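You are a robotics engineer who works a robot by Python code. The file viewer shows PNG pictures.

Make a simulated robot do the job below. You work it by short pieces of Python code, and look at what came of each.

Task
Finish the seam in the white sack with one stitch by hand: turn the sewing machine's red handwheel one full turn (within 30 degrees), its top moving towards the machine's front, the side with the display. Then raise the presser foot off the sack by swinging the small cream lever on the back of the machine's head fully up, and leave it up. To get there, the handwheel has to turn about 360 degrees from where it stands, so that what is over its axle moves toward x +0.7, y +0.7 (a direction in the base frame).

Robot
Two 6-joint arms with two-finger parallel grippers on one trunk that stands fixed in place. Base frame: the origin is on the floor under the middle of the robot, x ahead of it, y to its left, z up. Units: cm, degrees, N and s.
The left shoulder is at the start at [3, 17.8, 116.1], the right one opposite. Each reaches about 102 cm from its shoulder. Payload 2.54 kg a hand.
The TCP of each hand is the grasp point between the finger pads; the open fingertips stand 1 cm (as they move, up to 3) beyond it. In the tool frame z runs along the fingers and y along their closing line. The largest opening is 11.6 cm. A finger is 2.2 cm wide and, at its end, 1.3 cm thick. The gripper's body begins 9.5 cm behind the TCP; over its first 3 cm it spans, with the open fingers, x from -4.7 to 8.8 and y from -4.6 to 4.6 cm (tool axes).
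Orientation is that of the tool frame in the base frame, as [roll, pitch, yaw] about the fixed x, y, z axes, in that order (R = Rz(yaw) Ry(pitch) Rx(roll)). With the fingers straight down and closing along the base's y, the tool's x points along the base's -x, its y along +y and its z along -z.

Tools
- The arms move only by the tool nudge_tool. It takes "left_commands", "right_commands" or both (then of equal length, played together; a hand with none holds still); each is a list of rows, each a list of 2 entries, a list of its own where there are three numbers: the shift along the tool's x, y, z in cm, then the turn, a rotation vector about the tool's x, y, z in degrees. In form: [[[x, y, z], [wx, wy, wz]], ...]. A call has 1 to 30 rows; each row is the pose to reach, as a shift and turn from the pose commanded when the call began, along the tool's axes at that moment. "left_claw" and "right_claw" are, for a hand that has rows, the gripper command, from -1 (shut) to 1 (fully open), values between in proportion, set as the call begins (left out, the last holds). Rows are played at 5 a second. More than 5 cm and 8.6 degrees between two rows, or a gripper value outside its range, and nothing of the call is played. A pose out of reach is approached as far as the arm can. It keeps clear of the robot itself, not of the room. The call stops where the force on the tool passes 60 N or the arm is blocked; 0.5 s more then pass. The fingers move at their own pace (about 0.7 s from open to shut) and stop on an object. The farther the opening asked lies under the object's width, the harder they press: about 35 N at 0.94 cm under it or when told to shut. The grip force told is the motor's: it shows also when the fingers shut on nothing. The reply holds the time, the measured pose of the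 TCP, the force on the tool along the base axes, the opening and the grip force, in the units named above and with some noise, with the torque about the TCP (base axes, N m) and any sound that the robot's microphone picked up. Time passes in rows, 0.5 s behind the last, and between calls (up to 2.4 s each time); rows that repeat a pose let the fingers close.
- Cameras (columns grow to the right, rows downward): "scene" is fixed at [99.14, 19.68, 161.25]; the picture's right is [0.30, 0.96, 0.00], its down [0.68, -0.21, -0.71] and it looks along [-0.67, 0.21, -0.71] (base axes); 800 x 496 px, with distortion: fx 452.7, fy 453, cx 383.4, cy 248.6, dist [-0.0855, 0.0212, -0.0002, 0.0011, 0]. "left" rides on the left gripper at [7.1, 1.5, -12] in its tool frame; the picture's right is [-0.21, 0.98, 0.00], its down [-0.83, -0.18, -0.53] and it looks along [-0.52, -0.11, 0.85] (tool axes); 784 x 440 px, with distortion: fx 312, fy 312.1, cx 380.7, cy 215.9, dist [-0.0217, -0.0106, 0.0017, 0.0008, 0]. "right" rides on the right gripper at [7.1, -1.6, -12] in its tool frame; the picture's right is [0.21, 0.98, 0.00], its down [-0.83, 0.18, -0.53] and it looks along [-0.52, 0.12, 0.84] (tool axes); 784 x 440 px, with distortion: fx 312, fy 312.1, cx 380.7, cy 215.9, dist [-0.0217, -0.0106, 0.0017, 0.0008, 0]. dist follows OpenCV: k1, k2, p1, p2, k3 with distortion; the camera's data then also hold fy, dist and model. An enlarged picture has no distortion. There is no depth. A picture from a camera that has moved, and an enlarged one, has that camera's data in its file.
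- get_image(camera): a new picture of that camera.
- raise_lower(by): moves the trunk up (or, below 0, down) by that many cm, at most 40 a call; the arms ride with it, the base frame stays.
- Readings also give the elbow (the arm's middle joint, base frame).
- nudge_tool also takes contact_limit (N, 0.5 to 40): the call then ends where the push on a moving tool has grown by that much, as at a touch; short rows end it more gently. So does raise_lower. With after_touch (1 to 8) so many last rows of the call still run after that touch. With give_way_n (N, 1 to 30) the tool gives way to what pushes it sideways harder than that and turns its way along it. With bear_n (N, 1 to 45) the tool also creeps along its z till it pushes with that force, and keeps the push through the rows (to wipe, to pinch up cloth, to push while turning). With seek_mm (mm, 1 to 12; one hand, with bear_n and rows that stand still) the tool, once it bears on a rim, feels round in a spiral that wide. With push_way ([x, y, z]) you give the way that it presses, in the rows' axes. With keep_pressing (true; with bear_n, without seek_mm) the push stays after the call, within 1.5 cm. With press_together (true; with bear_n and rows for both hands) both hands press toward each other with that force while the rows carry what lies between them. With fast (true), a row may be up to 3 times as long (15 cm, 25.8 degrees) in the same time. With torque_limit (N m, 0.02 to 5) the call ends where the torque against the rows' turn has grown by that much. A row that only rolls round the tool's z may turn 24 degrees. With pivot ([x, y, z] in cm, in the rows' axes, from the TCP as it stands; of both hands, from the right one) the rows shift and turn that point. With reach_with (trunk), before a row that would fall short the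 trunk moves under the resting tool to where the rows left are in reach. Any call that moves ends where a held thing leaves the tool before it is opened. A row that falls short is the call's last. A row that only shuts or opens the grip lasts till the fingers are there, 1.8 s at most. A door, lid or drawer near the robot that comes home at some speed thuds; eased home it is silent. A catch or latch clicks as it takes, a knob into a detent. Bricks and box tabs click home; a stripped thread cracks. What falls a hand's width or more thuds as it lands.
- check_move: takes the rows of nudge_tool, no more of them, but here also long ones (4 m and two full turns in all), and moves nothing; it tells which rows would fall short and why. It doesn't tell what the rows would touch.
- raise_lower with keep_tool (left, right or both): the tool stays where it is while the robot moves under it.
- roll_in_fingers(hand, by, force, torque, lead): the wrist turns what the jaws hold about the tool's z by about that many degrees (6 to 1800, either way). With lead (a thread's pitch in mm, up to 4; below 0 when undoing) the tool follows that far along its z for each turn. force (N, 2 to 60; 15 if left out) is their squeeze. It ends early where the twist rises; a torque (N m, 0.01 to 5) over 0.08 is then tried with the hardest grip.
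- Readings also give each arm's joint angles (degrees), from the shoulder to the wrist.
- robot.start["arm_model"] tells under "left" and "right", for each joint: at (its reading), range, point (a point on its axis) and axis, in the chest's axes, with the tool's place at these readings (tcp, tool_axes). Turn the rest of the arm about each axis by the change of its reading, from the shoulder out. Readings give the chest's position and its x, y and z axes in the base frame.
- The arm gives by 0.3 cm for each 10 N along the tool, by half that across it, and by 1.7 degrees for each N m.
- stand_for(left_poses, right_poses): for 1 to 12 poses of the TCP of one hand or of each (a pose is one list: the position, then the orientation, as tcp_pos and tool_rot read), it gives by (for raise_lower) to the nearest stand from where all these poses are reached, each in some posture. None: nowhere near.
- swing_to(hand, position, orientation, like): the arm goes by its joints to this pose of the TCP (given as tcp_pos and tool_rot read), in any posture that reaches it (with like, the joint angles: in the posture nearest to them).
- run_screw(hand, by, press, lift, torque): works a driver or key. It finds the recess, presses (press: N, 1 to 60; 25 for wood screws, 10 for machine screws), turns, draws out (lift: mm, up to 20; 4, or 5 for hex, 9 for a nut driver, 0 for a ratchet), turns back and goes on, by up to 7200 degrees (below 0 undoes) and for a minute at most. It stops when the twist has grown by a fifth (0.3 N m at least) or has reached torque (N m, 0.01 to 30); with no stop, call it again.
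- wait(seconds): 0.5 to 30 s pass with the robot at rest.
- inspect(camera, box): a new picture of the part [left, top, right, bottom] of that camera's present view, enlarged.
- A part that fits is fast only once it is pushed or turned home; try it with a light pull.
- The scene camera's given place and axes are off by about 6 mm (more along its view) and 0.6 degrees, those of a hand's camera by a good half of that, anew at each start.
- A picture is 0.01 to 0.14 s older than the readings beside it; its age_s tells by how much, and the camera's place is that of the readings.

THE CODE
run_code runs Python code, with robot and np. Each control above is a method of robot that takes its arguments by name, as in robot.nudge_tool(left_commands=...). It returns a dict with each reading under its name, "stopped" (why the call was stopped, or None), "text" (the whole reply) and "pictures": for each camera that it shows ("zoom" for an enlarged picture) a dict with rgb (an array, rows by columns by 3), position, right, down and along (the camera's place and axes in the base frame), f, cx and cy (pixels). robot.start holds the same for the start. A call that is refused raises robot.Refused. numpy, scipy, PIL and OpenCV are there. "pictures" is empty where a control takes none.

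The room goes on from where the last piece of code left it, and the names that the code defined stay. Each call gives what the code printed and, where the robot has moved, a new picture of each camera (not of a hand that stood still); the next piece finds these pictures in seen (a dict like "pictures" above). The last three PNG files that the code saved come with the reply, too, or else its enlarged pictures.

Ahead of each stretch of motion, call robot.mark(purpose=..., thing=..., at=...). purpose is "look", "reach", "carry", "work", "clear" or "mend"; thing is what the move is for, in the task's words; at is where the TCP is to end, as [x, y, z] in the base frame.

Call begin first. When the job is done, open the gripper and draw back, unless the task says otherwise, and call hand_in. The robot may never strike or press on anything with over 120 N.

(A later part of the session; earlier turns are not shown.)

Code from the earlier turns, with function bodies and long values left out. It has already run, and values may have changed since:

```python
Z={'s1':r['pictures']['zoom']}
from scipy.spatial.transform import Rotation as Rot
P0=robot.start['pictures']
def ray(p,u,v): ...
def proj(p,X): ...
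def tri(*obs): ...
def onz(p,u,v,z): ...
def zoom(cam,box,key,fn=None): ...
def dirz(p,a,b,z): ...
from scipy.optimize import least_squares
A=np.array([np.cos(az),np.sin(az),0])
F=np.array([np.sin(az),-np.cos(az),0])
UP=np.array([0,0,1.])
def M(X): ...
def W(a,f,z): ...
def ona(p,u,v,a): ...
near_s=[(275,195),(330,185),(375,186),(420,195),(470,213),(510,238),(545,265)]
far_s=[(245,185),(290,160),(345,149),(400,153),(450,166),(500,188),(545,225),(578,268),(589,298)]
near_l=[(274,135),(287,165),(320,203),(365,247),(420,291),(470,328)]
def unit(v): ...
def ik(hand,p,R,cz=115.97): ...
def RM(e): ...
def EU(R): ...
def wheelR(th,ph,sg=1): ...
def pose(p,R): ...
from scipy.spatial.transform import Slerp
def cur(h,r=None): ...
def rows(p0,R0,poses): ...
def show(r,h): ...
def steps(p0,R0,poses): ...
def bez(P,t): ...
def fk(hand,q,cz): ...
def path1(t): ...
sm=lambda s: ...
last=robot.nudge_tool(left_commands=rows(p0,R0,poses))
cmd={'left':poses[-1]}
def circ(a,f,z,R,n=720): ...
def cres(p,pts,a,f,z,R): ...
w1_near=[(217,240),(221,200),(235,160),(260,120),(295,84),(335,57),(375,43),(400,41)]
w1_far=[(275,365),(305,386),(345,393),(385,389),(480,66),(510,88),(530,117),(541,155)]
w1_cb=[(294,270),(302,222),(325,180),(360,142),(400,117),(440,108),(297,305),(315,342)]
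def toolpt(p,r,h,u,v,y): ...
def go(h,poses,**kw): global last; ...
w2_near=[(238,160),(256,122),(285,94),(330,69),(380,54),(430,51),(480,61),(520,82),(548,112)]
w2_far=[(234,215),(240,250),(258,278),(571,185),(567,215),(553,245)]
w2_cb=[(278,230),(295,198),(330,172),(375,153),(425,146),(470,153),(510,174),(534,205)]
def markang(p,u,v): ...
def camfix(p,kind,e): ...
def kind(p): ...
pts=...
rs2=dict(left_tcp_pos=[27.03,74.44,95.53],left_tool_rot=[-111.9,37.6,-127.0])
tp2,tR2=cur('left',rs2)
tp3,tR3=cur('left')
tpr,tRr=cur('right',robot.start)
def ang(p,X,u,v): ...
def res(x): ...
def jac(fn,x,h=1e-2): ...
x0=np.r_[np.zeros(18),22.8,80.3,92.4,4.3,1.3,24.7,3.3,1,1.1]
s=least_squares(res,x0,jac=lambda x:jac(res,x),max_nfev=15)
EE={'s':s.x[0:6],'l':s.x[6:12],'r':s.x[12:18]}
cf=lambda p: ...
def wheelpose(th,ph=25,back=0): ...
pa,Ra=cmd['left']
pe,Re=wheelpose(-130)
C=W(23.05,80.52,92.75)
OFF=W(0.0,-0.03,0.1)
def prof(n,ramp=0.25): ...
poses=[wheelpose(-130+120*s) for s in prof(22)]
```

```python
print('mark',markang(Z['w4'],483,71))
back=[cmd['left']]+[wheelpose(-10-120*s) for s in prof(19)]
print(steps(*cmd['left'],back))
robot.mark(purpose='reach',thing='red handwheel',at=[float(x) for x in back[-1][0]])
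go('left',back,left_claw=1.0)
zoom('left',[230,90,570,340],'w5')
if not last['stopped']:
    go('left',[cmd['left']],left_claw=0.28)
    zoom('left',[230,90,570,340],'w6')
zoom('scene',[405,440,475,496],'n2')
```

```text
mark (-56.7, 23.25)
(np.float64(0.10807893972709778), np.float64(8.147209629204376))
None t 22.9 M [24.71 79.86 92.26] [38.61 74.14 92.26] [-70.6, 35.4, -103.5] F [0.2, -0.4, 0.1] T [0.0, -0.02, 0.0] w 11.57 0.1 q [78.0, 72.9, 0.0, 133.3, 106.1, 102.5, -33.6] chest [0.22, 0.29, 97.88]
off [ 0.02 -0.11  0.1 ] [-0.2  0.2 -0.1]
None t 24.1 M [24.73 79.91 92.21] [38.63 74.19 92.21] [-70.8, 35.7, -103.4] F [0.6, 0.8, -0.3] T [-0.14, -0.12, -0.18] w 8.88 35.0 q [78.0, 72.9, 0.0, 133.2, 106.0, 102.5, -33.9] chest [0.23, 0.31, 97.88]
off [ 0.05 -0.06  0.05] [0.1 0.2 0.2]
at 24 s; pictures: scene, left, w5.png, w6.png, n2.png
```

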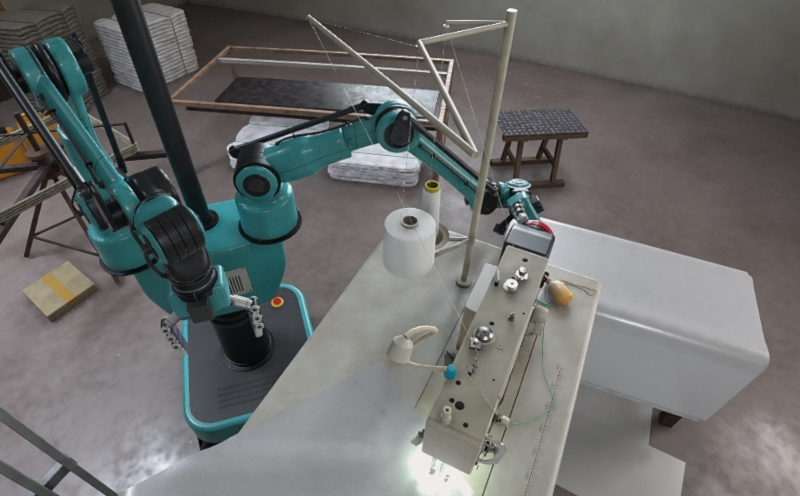

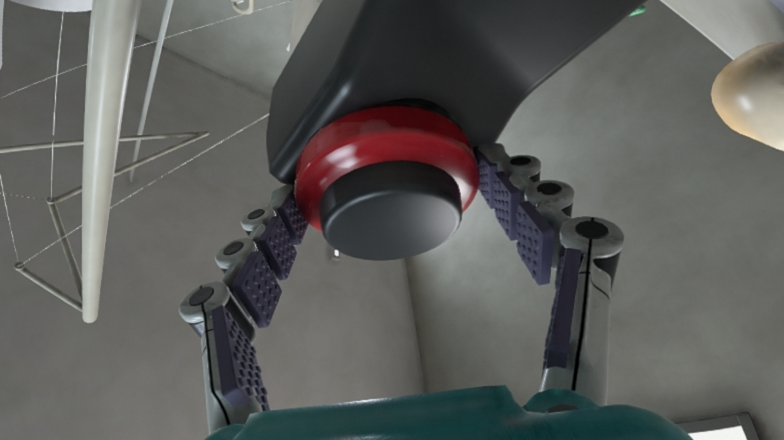

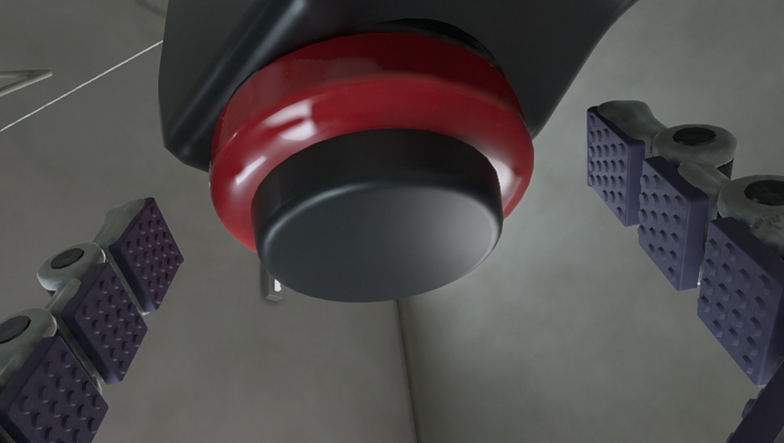

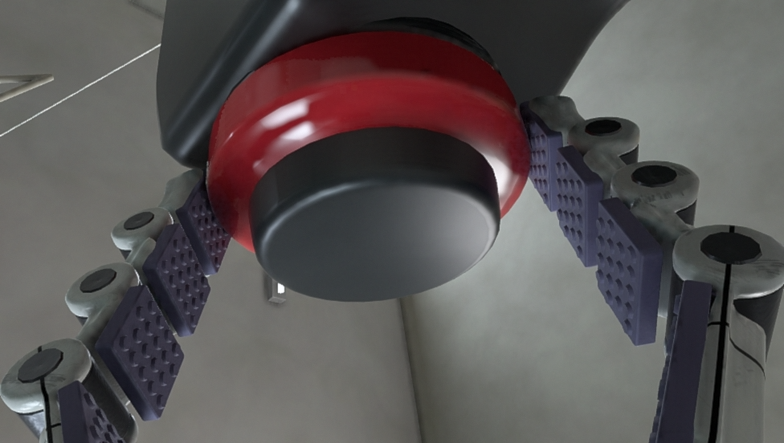

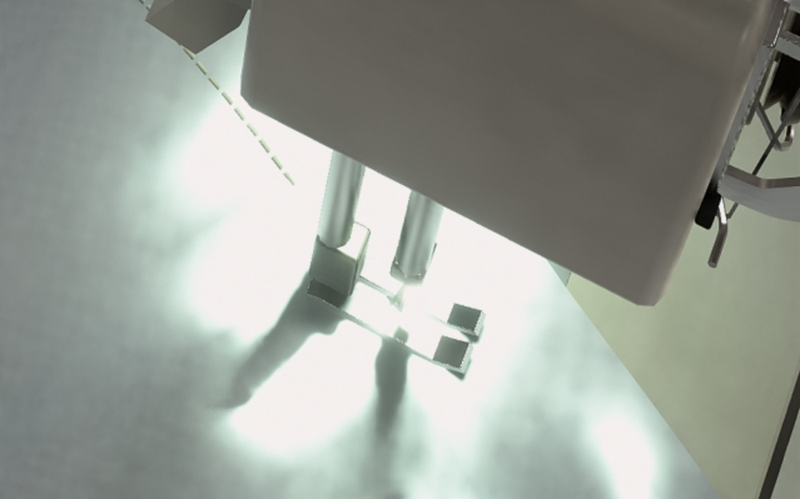

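```python
poses=[wheelpose(-130+120*s) for s in prof(22)]
robot.mark(purpose='work',thing='red handwheel',at=[float(x) for x in poses[-1][0]])
go('left',poses,torque_limit=2.0)
zoom('left',[230,90,570,340],'w7');zoom('scene',[490,185,580,255],'s11');zoom('scene',[405,440,475,496],'n3')
```

```text
None t 28.9 M [24.77 80.45 93.54] [38.98 74.61 93.54] [-157.4, -63.0, -65.8] F [2.0, 3.7, -1.4] T [0.21, 0.08, -0.34] w 8.88 34.8 q [75.1, 64.8, 0.0, 105.8, 62.9, 113.2, 67.2] chest [0.26, 0.34, 97.88]
off [0.09 0.03 0.14] [ 0.2  0.1 -0.7]
at 29 s; pictures: scene, left, w7.png, s11.png, n3.png
```

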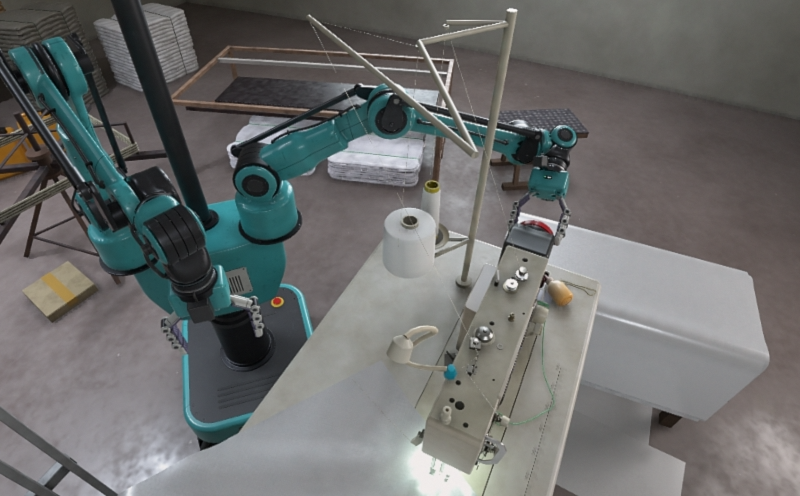

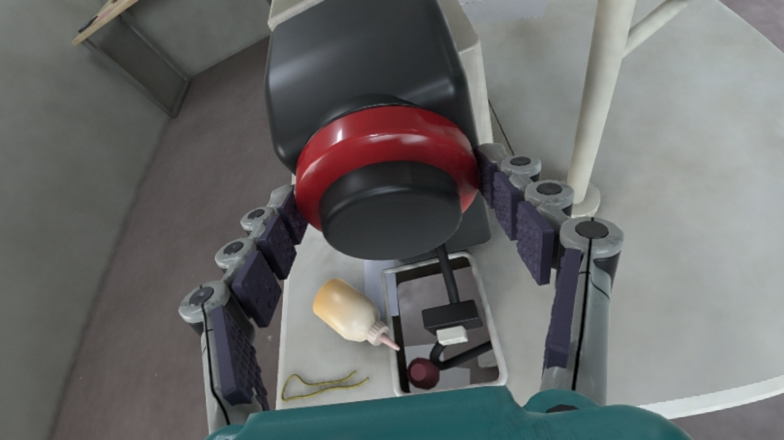

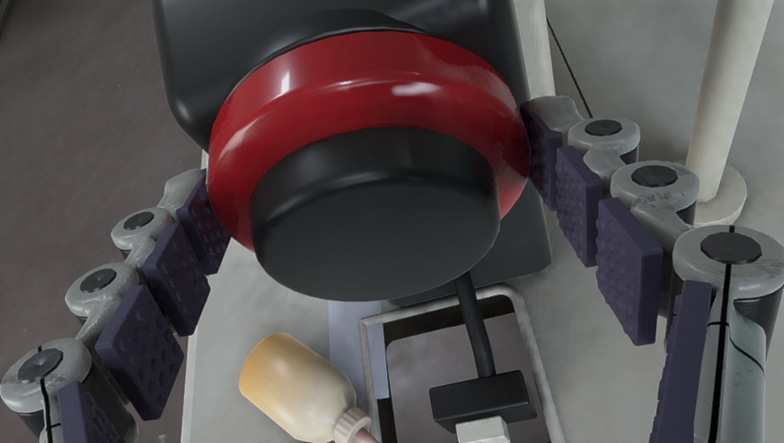

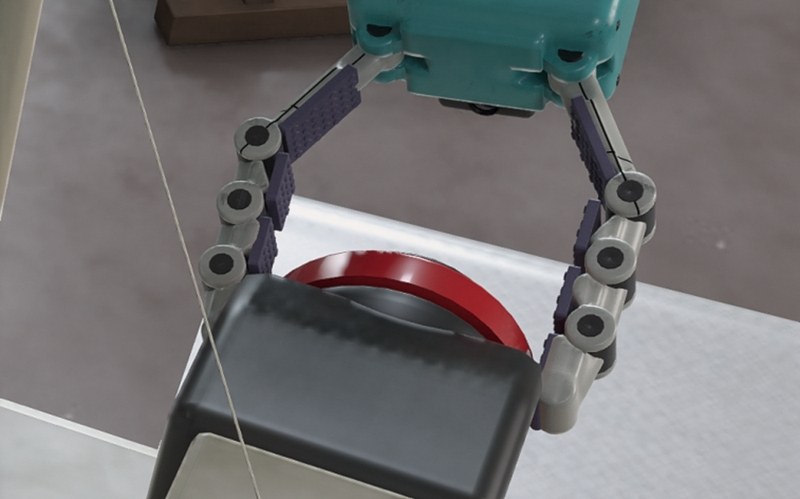

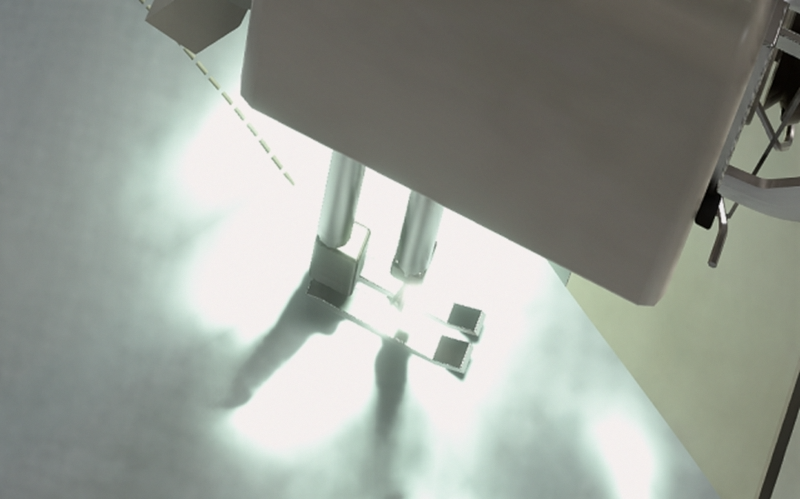

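```python
back=[cmd['left']]+[wheelpose(-10-120*s) for s in prof(19)]
robot.mark(purpose='reach',thing='red handwheel',at=[float(x) for x in back[-1][0]])
go('left',back,left_claw=1.0)
assert not last['stopped']
go('left',[cmd['left']],left_claw=0.28)
assert not last['stopped'] and 8.5<last['left_width']<9.1
poses=[wheelpose(-130+120*s) for s in prof(22)]
robot.mark(purpose='work',thing='red handwheel',at=[float(x) for x in poses[-1][0]])
go('left',poses,torque_limit=2.0)
zoom('left',[230,90,570,340],'w8');zoom('scene',[405,440,475,496],'n4')
```

```text
None t 34.3 M [24.61 79.81 92.36] [38.64 74.04 92.36] [-70.5, 35.5, -103.5] F [-0.2, 0.0, 0.1] T [0.01, -0.01, -0.04] w 11.59 0.1 q [78.0, 73.0, 0.0, 133.3, 106.2, 102.6, -33.8] chest [0.22, 0.29, 97.88]
off [-0.07 -0.16  0.2 ] [-0.1  0.1 -0.1]
None t 35.0 M [24.78 79.92 92.25] [38.6  74.24 92.25] [-70.9, 35.7, -103.3] F [0.9, 5.4, 0.2] T [0.11, 0.19, 0.15] w 8.8 35.4 q [78.1, 72.7, 0.0, 133.3, 105.9, 102.4, -33.9] chest [0.16, 0.34, 97.89]
off [ 0.1  -0.05  0.09] [0.1 0.3 0.3]
None t 39.8 M [24.77 80.49 93.45] [39.01 74.63 93.45] [-157.5, -62.9, -65.7] F [-1.1, 3.3, -2.9] T [0.16, 0.12, -0.35] w 8.8 34.5 q [75.1, 64.8, 0.0, 105.7, 62.7, 113.2, 67.2] chest [0.15, 0.34, 97.89]
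off [0.08 0.07 0.05] [ 0.2  0.2 -0.7]
at 40 s; pictures: scene, w8.png, n4.png
```

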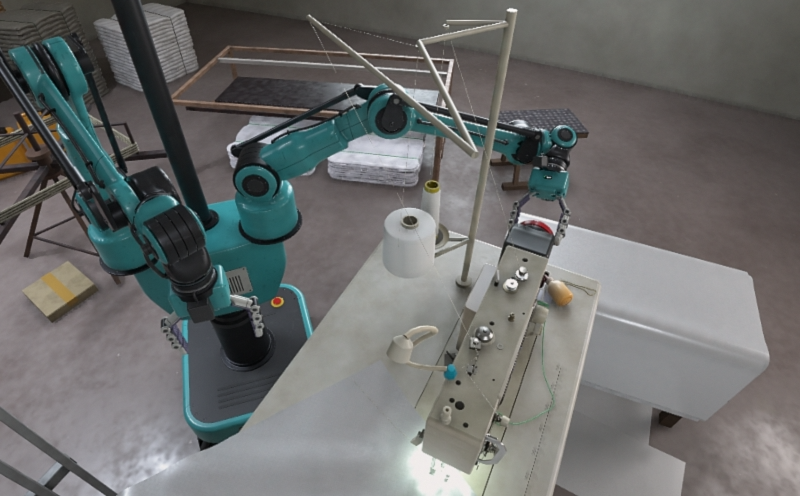

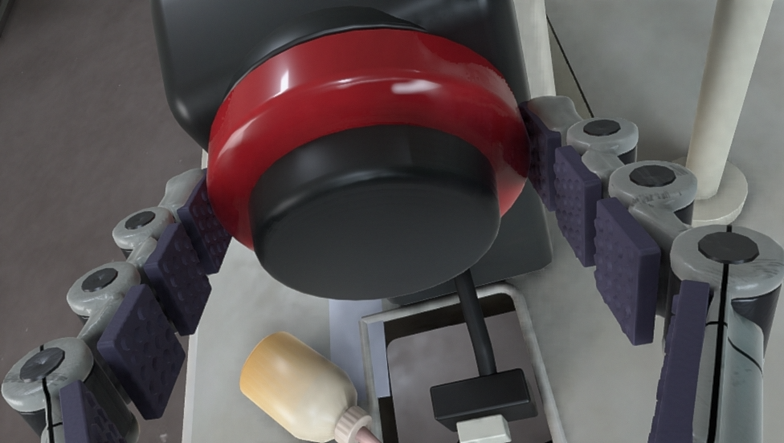

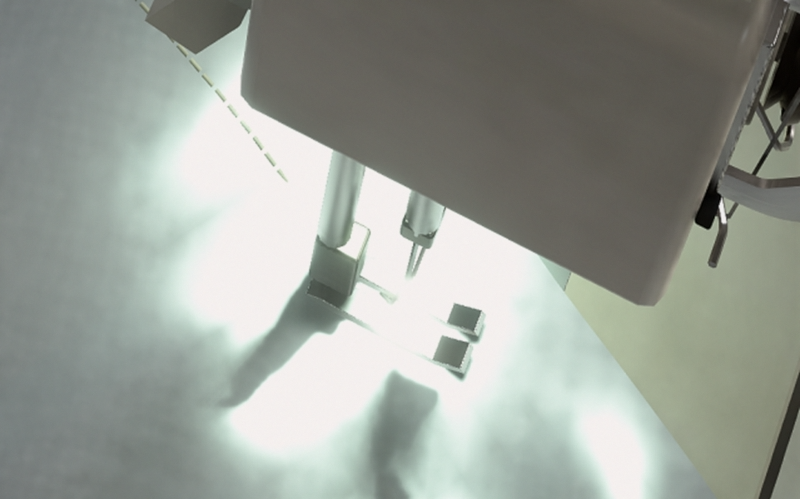

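```python
def T(*ob): 
    X,e=tri(*[(cf(Z[k]),u,v) for k,u,v in ob]);return M(X),e
print('tip outer -a',T(('l3',211,120),('s4',229,262)))
print('top outer +a',T(('l3',245,283),('s4',288,181)))
print('pivot -a',T(('l3',253,314),('s4',301,238)))
print('pivot +a',T(('l3',285,279),('s4',322,181)))
print('pivot mid',T(('l3',269,297),('s4',311,208)))
print('head bottom back -a',T(('l3',284,209),('s4',307,324)))
print('head top back -a',T(('l6',348,305),('s4',345,85)))
print('lamp top',T(('s7',290,133),('r2',318,410)),'bend',T(('s7',305,290),('l6',290,110)),T(('s7',480,90),('r2',408,340)))
a0=T(('l3',245,283),('s4',288,181))[0][0]
for uv in[(220,107),(262,108),(241,205),(279,200),(245,283),(283,262),(285,279)]: print(uv,M(ona(cf(Z['l3']),*uv,a0)))
a1=T(('l3',211,120),('s4',229,262))[0][0]
for uv in[(229,262),(268,289),(305,264),(316,238),(270,221)]: print('s',uv,M(ona(cf(Z['s4']),*uv,a1)))
def onf(p,u,v,f):
    o,d=ray(p,u,v);return M(o+d*(f-o@F)/(d@F))
for uv in[(284,209),(385,103),(405,205),(455,205)]: print('back face',uv,onf(cf(Z['l3']),*uv,76.6))
zoom('right',[520,290,784,440],'r3');zoom('scene',[395,405,475,475],'s12')
```

```text
tip outer -a (array([-28.03,  74.12,  85.63]), [0.07, 0.07])
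top outer +a (array([-27.48,  75.16,  90.3 ]), [0.07, 0.07])
pivot -a (array([-28.53,  75.97,  90.26]), [0.06, 0.06])
pivot +a (array([-27.01,  75.93,  90.17]), [0.02, 0.02])
pivot mid (array([-27.76,  75.94,  90.24]), [0.01, 0.01])
head bottom back -a (array([-28.86,  76.68,  86.77]), [0.1, 0.1])
head top back -a (array([-28.58,  76.38,  98.76]), [0.11, 0.11])
lamp top (array([-26.33,  71.3 , 113.07]), [0.08, 0.08]) bend (array([-20.85,  69.55,  97.36]), [0.16, 0.16]) (array([-22.1 ,  73.95, 110.79]), [0.03, 0.03])
(220, 107) [-27.48  74.    85.63]
(262, 108) [-27.48  75.23  85.17]
(241, 205) [-27.48  74.82  88.22]
(279, 200) [-27.48  75.89  87.67]
(245, 283) [-27.48  75.08  90.32]
(283, 262) [-27.48  76.11  89.36]
(285, 279) [-27.48  76.19  89.81]
s (229, 262) [-28.03  74.2   85.71]
s (268, 289) [-28.03  75.27  85.3 ]
s (305, 264) [-28.03  76.08  87.77]
s (316, 238) [-28.03  76.25  89.47]
s (270, 221) [-28.03  75.09  89.15]
back face (284, 209) [-28.5   76.6   87.04]
back face (385, 103) [-23.45  76.6   87.07]
back face (405, 205) [-22.36  76.6   90.65]
back face (455, 205) [-20.08  76.6   92.04]
at 40 s; pictures: r3.png, s12.png
```

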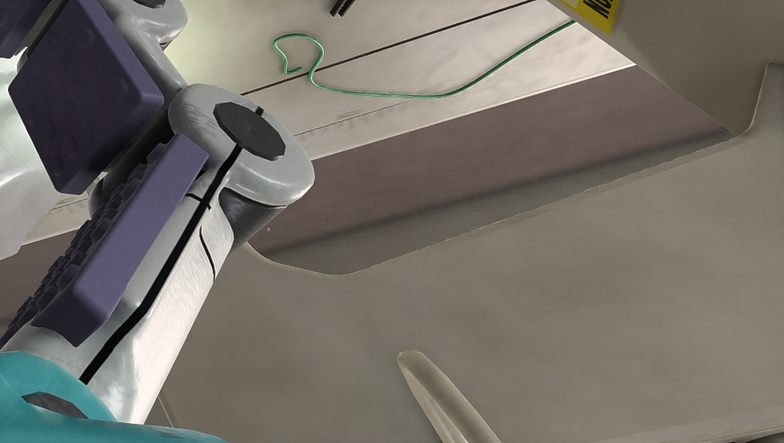

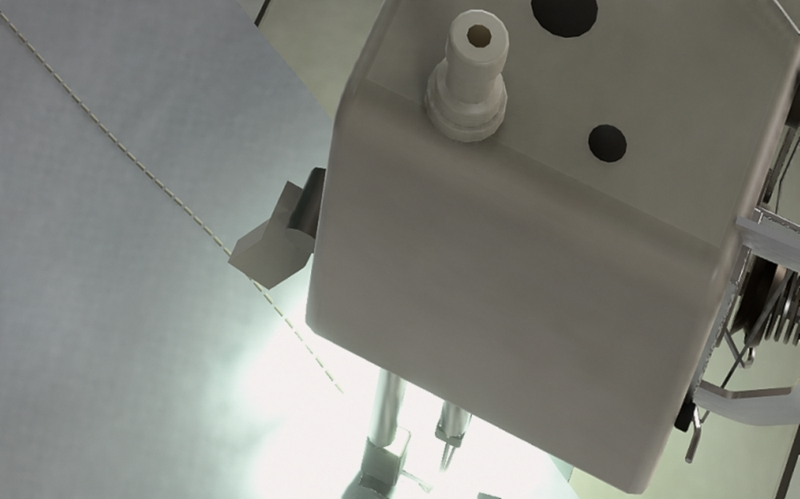

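```python
PIV=np.array([-27.76,75.95,90.22]); RG=4.15; AL0=14.6
def levR(b):
    b=np.radians(b); z=np.cos(b)*F-np.sin(b)*UP; y=A; return np.stack([np.cross(y,z),y,z],1)
def levpose(al,b,back=0):
    t=np.radians(AL0+al); G=W(PIV[0],PIV[1]-RG*np.sin(t),PIV[2]-RG*np.cos(t)); R=levR(b)
    return G-(2.2+back)*R[:,2],R
cmd['right']=cur('right'); pr,Rr=cmd['right']; print(M(pr))
pe,Re=levpose(0,18,5)
sl=Slerp([0,1],Rot.from_matrix([Rr,Re]))
n=18; ss=prof(n,.35)
rp=[(bez([pr,W(-29,55,92.5),pe],s),sl(s).as_matrix()) for s in ss]
lp=[cmd['left']]+[wheelpose(-10,25+22*s,12*s) for s in prof(n-1,.35)]
print(steps(pr,Rr,rp),steps(*cmd['left'],lp))
for a,b in list(zip(lp,rp))[::3]+[(lp[-1],rp[-1])]: print(M(a[0]),ik('left',*a,98)['q'],M(b[0]),ik('right',*b,98)['q'])
print(robot.check_move(left_commands=rows(*cmd['left'],lp),right_commands=rows(pr,Rr,rp))['text'])
```

```text
[-30.57  38.23  96.26]
(np.float64(2.628258206028459), np.float64(6.774723362195998)) (np.float64(1.0803669549606083), np.float64(1.8891199090079522))
[24.68 80.42 93.4 ] [ 75.   65.5   0.  106.4  63.2 112.6  68. ] [-30.54  38.54  96.19] [-2.73e+01  1.77e+01  0.00e+00  1.10e+02 -1.00e-01  8.94e+01  2.69e+01]
[25.4  80.35 93.81] [ 75.3  65.    0.  105.1  61.6 112.4  67.2] [-30.22  41.94  95.41] [-28.9  18.1   0.  111.7  -0.6  81.9  24.6]
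[27.51 80.08 95.32] [ 76.3  63.3   0.  101.   56.7 111.3  64.9] [-29.55  49.13  93.68] [-31.5  20.6   0.  118.   -1.   65.3  18.4]
[29.7  79.68 97.57] [ 77.2  61.    0.   95.6  51.1 109.5  62.5] [-28.86  56.47  91.78] [-32.8  27.    0.  127.4   1.6  47.6   8.4]
[ 31.44  79.21 100.24] [ 77.6  58.7   0.   89.9  45.8 107.1  60.6] [-28.21  63.27  89.87] [-32.6  37.9   0.  136.8  12.9  31.3 -10. ]
[ 32.32  78.86 102.21] [ 77.7  57.2   0.   85.9  42.4 105.3  59.6] [-27.83  67.32  88.66] [-32.   46.8   0.  140.9  30.9  23.4 -32.2]
[ 32.46  78.8  102.59] [ 77.7  56.9   0.   85.1  41.8 105.   59.4] [-27.76  68.06  88.43] [-31.8  48.6   0.  141.5  35.6  22.3 -37.8]
every row is in reach
at 40 s; pictures: scene
```

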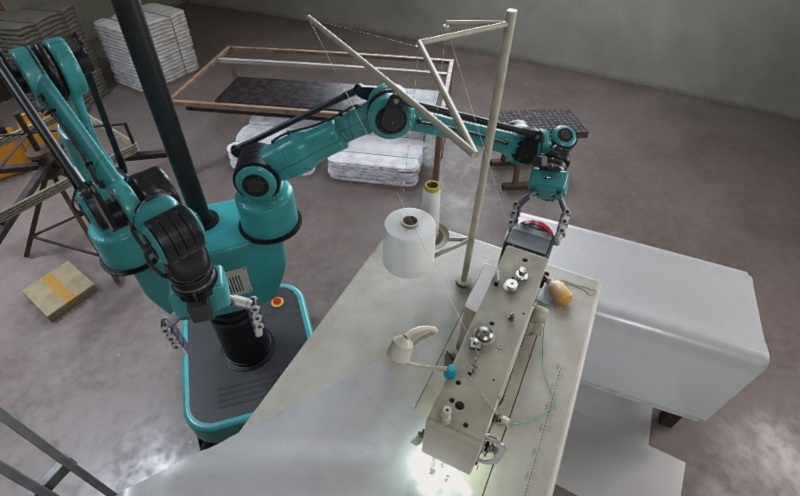

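```python
lp=[cmd['left']]+[wheelpose(-10,25+22*s,12*s) for s in prof(8,.35)]
robot.mark(purpose='clear',thing='red handwheel',at=[float(x) for x in lp[-1][0]])
go('left',lp,left_claw=1.0)
assert not last['stopped']
robot.mark(purpose='reach',thing='small cream lever',at=[float(x) for x in rp[-1][0]])
go('right',rp,right_claw=-0.4)
zoom('right',[290,70,530,290],'v1');zoom('scene',[370,385,490,496],'s13')
```

```text
None t 42.7 M [ 32.49  78.74 102.67] [ 32.29  78.82 102.67] [-166.3, -42.5, -54.0] F [0.5, 0.2, 0.0] T [-0.05, -0.05, 0.01] w 11.56 0.0 q [78.0, 55.9, 0.0, 85.1, 42.1, 105.1, 59.1] chest [0.15, 0.32, 98.0]
off [ 0.03 -0.06  0.08] [-0.2 -0.3 -0. ]
None t 46.8 M [-27.76  68.13  88.46] [67.66 28.9  88.46] [-179.6, 72.1, -134.2] F [-0.3, 0.4, 0.0] T [-0.01, 0.0, 0.03] w 3.47 0.0 q [-31.9, 47.7, 0.0, 141.4, 36.2, 22.1, -38.4] chest [0.19, 0.36, 98.0]
off [-0.    0.08  0.03] [-0.  -0.2  0.1]
at 47 s; pictures: scene, right, left, v1.png, s13.png
```

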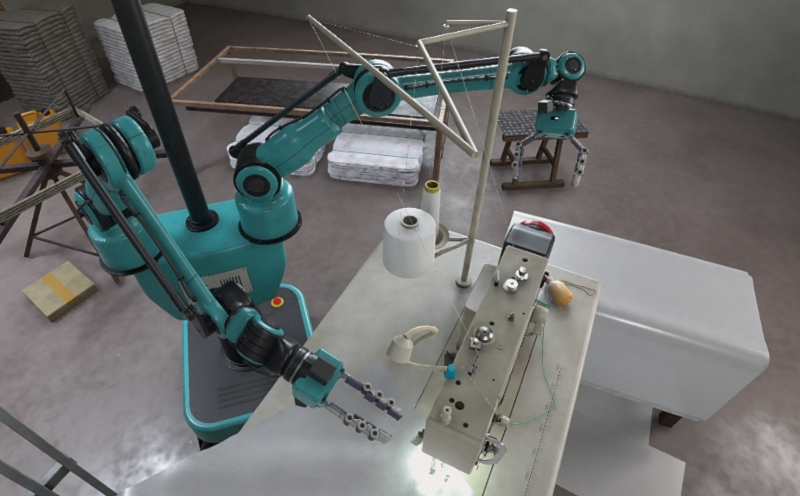

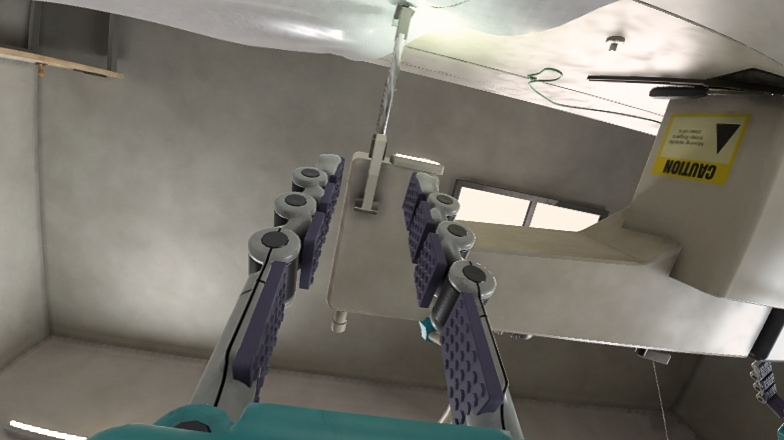

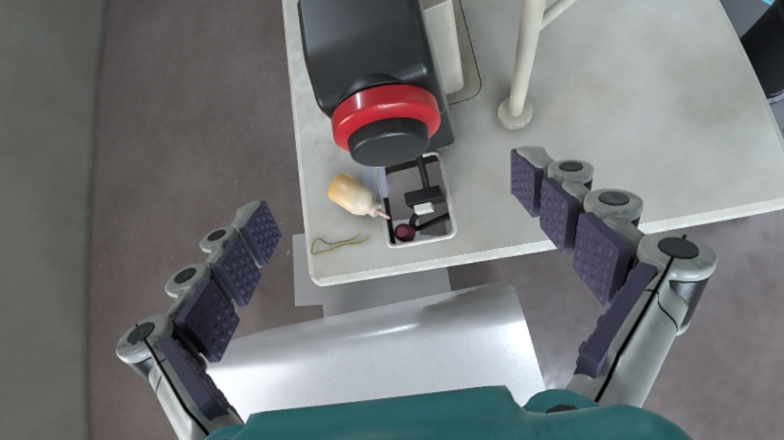

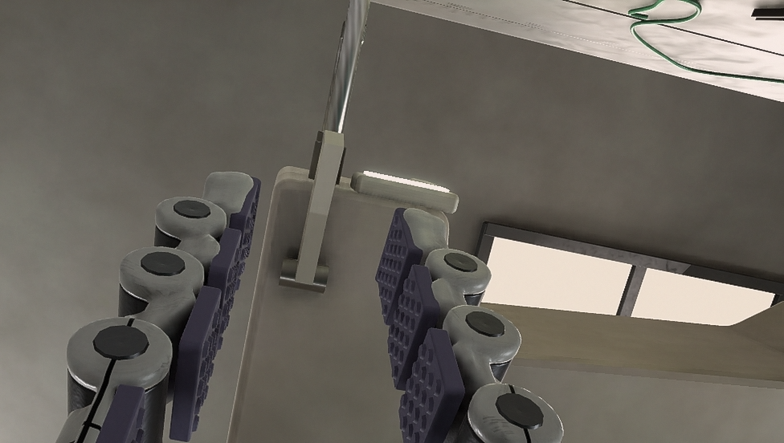

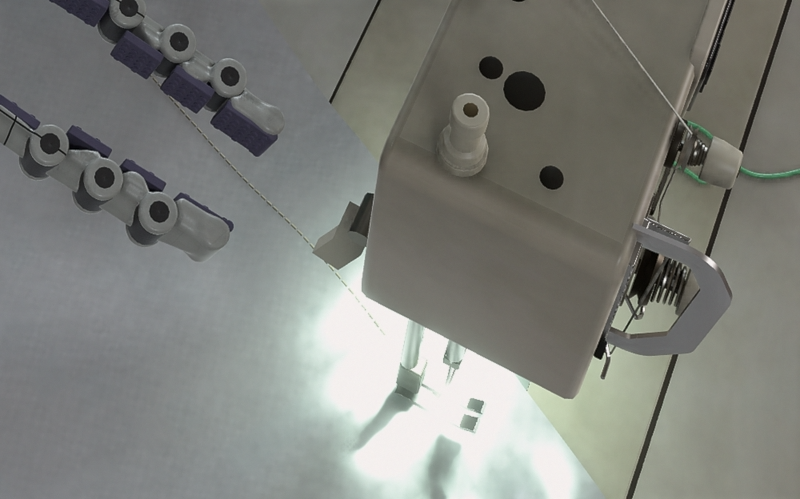

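```python
print('tip outer -a',T(('v1',324,130),('s4',229,262)),T(('v1',324,130),('s4',229,262),('l3',211,120)))
print('top outer +a',T(('v1',312,283),('s4',288,181)),T(('v1',312,283),('s4',288,181),('l3',245,283)))
print('pivot -a',T(('v1',281,274),('s4',301,238)))
print('pivot +a',T(('v1',326,279),('s4',322,181)))
tp,tR=cur('right')
print('pad low',T(('v1',396,209),('s13',259,156)),M(tp+tR@[1.1,1.735,2.9]))
print('pad up',T(('v1',375,280),('s13',278,137)),M(tp+tR@[-1.1,1.735,2.9]))
zoom('right',[340,0,470,75],'f0');zoom('right',[320,120,440,240],'v2')
```

```text
tip outer -a (array([-27.88,  74.13,  85.11]), [0.08, 0.08]) (array([-28.02,  74.14,  85.32]), [0.25, 0.12, 0.26])
top outer +a (array([-27.31,  75.19,  90.07]), [0.03, 0.03]) (array([-27.4 ,  75.16,  90.19]), [0.15, 0.05, 0.17])
pivot -a (array([-28.4 ,  76.01,  90.14]), [0.05, 0.05])
pivot +a (array([-26.86,  75.87,  89.97]), [0.09, 0.09])
pad low (array([-25.9 ,  70.82,  86.68]), [0.03, 0.03]) [-26.03  70.55  86.52]
pad up (array([-25.84,  71.55,  88.83]), [0.02, 0.02]) [-26.02  71.23  88.61]
at 47 s; pictures: f0.png, v2.png
```

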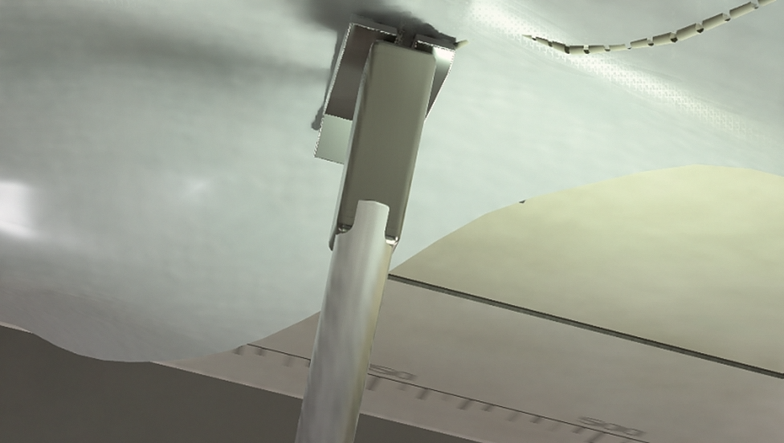

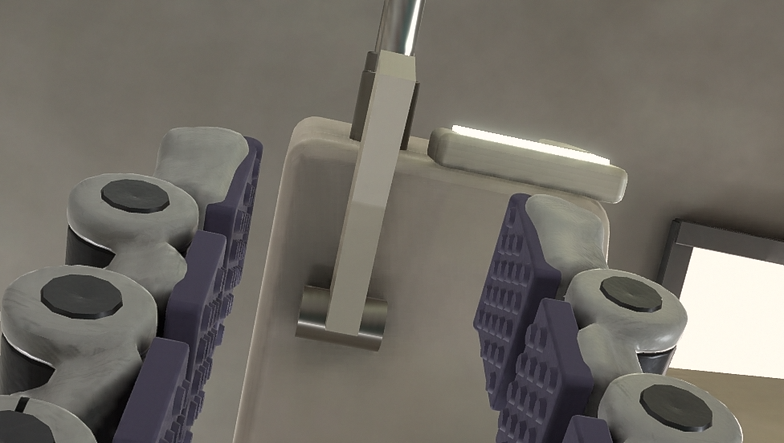

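```python
PIV=np.array([-27.78,75.72,89.9]); RG=4.4; AL0=14.0
pa,Ra=cmd['right']; pe,Re=levpose(0,18)
poses=[(pa+(pe-pa)*s,Re) for s in prof(10,.35)]
robot.mark(purpose='reach',thing='small cream lever',at=[float(x) for x in pe])
go('right',poses,contact_limit=6)
if not last['stopped']:
    go('right',[(pe,Re)],right_claw=-0.975)
zoom('right',[290,70,530,290],'v3');zoom('scene',[370,385,490,496],'s14')
```

```text
None t 50.4 M [-27.78  72.48  86.48] [70.73 31.98 86.48] [-179.7, 72.2, -134.3] F [-0.1, -0.4, -0.2] T [-0.02, -0.01, -0.04] w 3.47 0.0 q [-32.8, 54.6, 0.0, 137.9, 34.5, 21.6, -36.5] chest [0.2, 0.37, 98.0]
off [-0.   -0.08  0.17] [ 0.1 -0.2  0.1]
None t 51.1 M [-27.57  72.36  86.54] [70.5  32.04 86.54] [-179.9, 72.1, -134.4] F [-1.0, 2.4, 0.1] T [-0.01, 0.02, 0.07] w 0.77 34.9 q [-32.8, 54.6, 0.0, 137.8, 34.9, 21.9, -36.8] chest [0.22, 0.3, 98.04]
off [ 0.21 -0.2   0.23] [ 0.  -0.1  0.2]
at 51 s; pictures: scene, right, v3.png, s14.png
```

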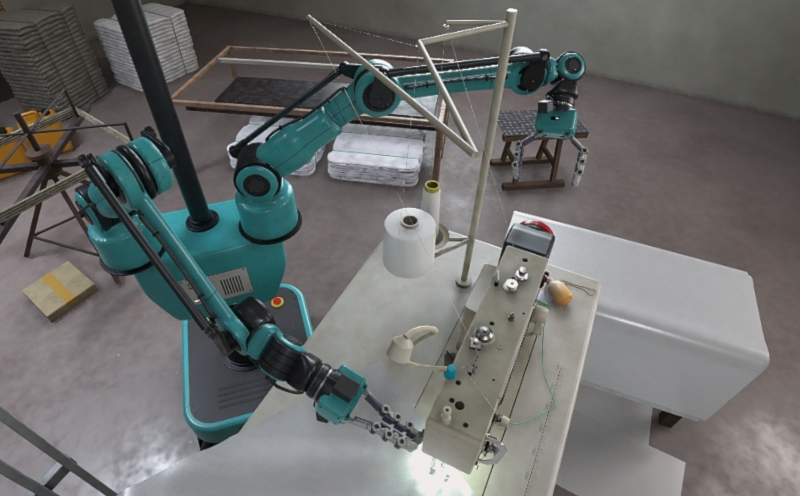

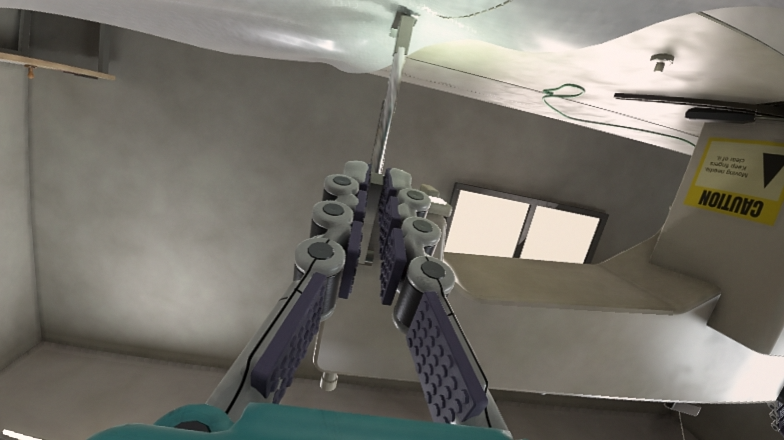

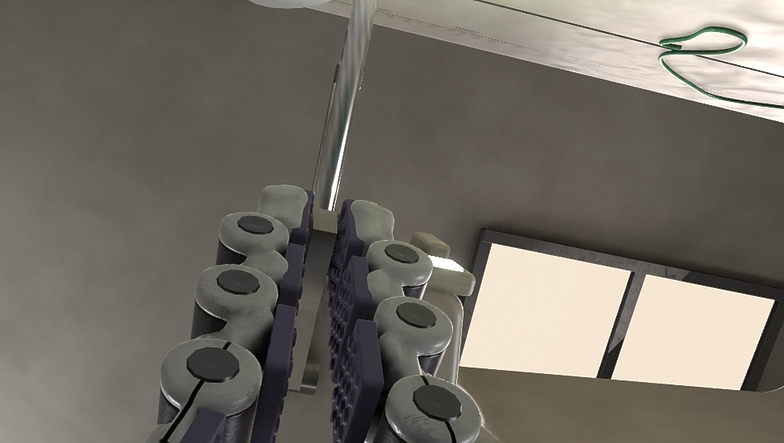

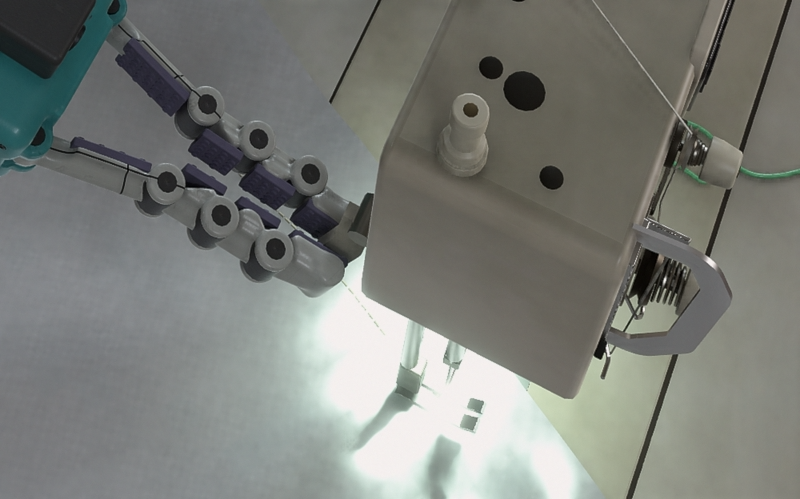

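```python
PIV[0]=-27.68
beta=lambda al:18+24*(1-(1-min(al,70)/70)**2)
poses=[levpose(50*s,beta(50*s)) for s in prof(14,.25)]
print(steps(*cmd['right'],poses))
robot.mark(purpose='work',thing='small cream lever',at=[float(x) for x in poses[-1][0]])
go('right',poses,contact_limit=12)
print(M(last['right_contact_force']),M(last['right_torque']))
zoom('right',[290,70,530,290],'v4');zoom('scene',[370,385,490,496],'s15')
```

```text
(np.float64(0.37210871866069833), np.float64(2.759094522280789))
stopped in row 6 (right hand): the force on the tool changed by as much as was asked; the commanded pose now lies on the row's line, as far along as the tool got t 52.9 M [-27.56  72.09  86.95] [70.3  31.86 86.95] [179.5, 64.4, -135.2] F [1.4, 0.1, -0.9] T [-0.21, 0.08, 0.07] w 0.75 35.1 q [-33.1, 51.4, 0.0, 133.1, 24.4, 27.9, -26.9] chest [0.26, 0.28, 98.04]
off [ 0.12  2.01 -2.44] [ 10.4 -10.   -0.1]
time_s: 52.9
left_tcp_pos: [32.31, 78.79, 102.8]
left_tool_rot: [-166.3, -42.5, -53.9]
left_contact_force: [0.2, -0.9, 0.0]
left_torque: [0.01, -0.02, 0.0]
left_width: 11.56
left_finger_force: 0.1
left_joint angles: [78.1, 55.5, 0.0, 85.2, 42.2, 105.1, 59.1]
left_elbow: [9.17, 46.41, 118.21]
right_tcp_pos: [70.3, 31.86, 86.95]
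right_tool_rot: [179.5, 64.4, -135.2]
right_contact_force: [1.4, 0.1, -0.9]
right_torque: [-0.21, 0.08, 0.07]
right_width: 0.75
right_finger_force: 35.1
right_joint angles: [-33.1, 51.4, 0.0, 133.1, 24.4, 27.9, -26.9]
right_elbow: [26.0, -2.57, 120.22]
right joints allow a turn about the tool's z of: [200.0, -140.0]
trunk travel left (down, up): [-2.8, 51.2]
chest position: [0.26, 0.28, 98.04]
chest axes: [[1.0, -0.0002, -0.0027], [0.0002, 1.0, -0.0035], [0.0027, 0.0035, 1.0]]
stopped in row 6 (right hand): the force on the tool changed by as much as was asked; the commanded pose now lies on the row's line, as far along as the tool got
[-0.92  1.06 -0.9 ] [ 0.21 -0.09  0.07]
at 53 s; pictures: scene, right, v4.png, s15.png
```

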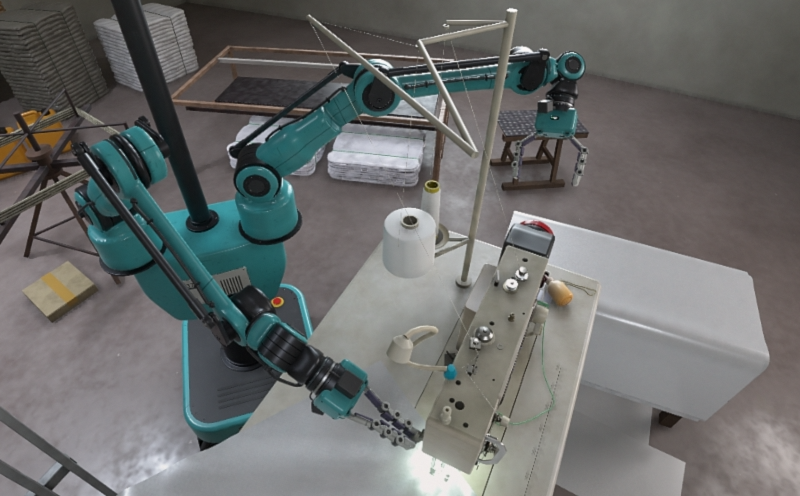

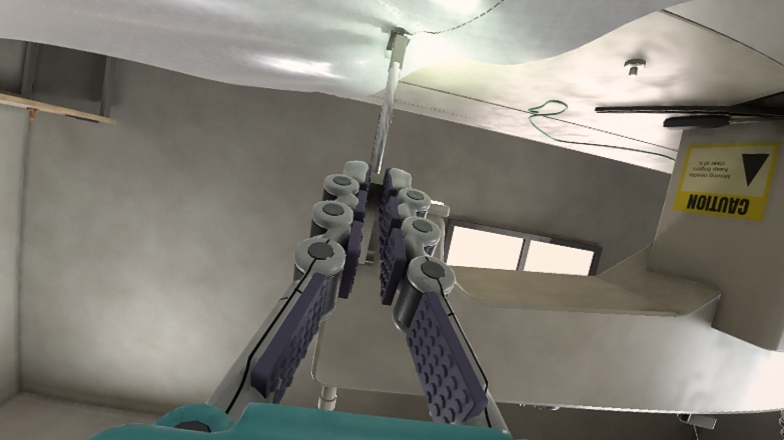

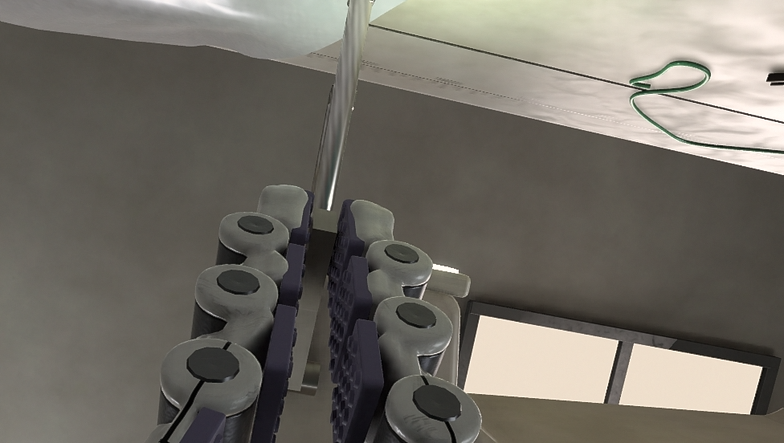

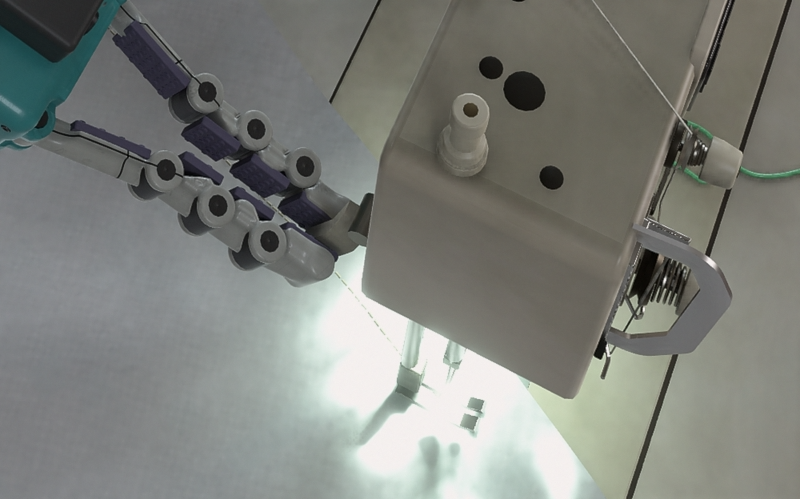

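```python
def levstate():
    p,R=cur('right');G=M(p+2.2*R[:,2]);d=G-PIV
    return round(float(np.degrees(np.arctan2(-d[1],-d[2]))-AL0),1),round(float(np.hypot(d[1],d[2])),2),round(float(np.degrees(np.arcsin(-R[2,2]))),1)
def pivtorque():
    p,R=cur('right');return round(float((np.array(last['right_torque'])+np.cross((p-W(*PIV))/100,last['right_contact_force']))@A),2)
al,rg,b=levstate();print(al,rg,b,pivtorque())
go('right',[cmd['right']],right_claw=2*0.5/11.62-1)
print(levstate(),pivtorque())
```

```text
8.8 4.23 25.6 0.14
None t 53.5 M [-27.56  72.09  86.94] [70.3  31.86 86.94] [179.2, 64.8, -135.4] F [2.0, 1.9, 0.8] T [-0.09, 0.0, 0.03] w 0.82 8.5 q [-33.0, 51.5, 0.0, 133.3, 25.0, 27.7, -27.4] chest [0.25, 0.28, 98.04]
off [ 0.    0.   -0.01] [ 0.4 -0.2  0.1]
(8.7, 4.23, 25.2) 0.01
at 54 s; pictures: scene
```

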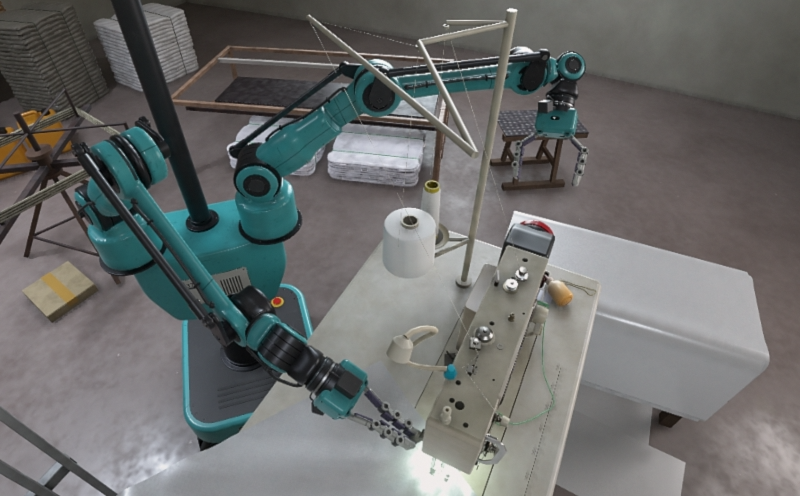

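```python
RG=4.2; PIV[0]=-27.58
beta=lambda al:25.6+16.4*(1-(1-min(al-8.8,60)/60)**2)
poses=[levpose(a,beta(a)) for a in 8.8+(50-8.8)*prof(12,.25)]
robot.mark(purpose='work',thing='small cream lever',at=[float(x) for x in poses[-1][0]])
go('right',poses,contact_limit=14)
print(M(last['right_contact_force']),M(last['right_torque']),levstate(),pivtorque())
zoom('right',[290,70,530,290],'v5');zoom('scene',[370,385,490,496],'s16')
```

```text
stopped in row 9 (right hand): the held thing left the tool; the commanded pose is now the measured one t 55.6 M [-27.51  70.67  88.9 ] [69.26 30.88 88.9 ] [179.9, 52.8, -134.7] F [-0.4, 0.1, 0.5] T [-0.01, 0.01, 0.03] w 0.52 0.2 q [-33.4, 46.6, 0.0, 124.3, 15.5, 38.6, -19.4] chest [0.22, 0.26, 98.04]
off [ 0.07  0.4  -0.58] [ 2.3 -2.2  0.1]
time_s: 55.6
left_tcp_pos: [32.3, 78.83, 102.79]
left_tool_rot: [-166.2, -42.6, -54.0]
left_contact_force: [0.1, 0.4, 0.4]
left_torque: [0.01, -0.02, 0.01]
left_width: 11.56
left_finger_force: 0.0
left_joint angles: [78.0, 55.7, 0.0, 85.1, 42.2, 105.1, 59.1]
left_elbow: [9.19, 46.2, 117.94]
right_tcp_pos: [69.26, 30.88, 88.9]
right_tool_rot: [179.9, 52.8, -134.7]
right_contact_force: [-0.4, 0.1, 0.5]
right_torque: [-0.01, 0.01, 0.03]
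right_width: 0.52
right_finger_force: 0.2
right_joint angles: [-33.4, 46.6, 0.0, 124.3, 15.5, 38.6, -19.4]
right_elbow: [24.14, -3.81, 122.26]
right joints allow a turn about the tool's z of: [190.0, -150.0]
trunk travel left (down, up): [-2.8, 51.2]
chest position: [0.22, 0.26, 98.04]
chest axes: [[1.0, -0.0001, -0.0023], [0.0001, 1.0, -0.0032], [0.0023, 0.0032, 1.0]]
stopped in row 9 (right hand): the held thing left the tool; the commanded pose is now the measured one
[ 0.35 -0.21  0.5 ] [0.01 0.   0.03] (40.8, 4.04, 37.2) 0.04
at 56 s; pictures: scene, right, v5.png, s16.png
```

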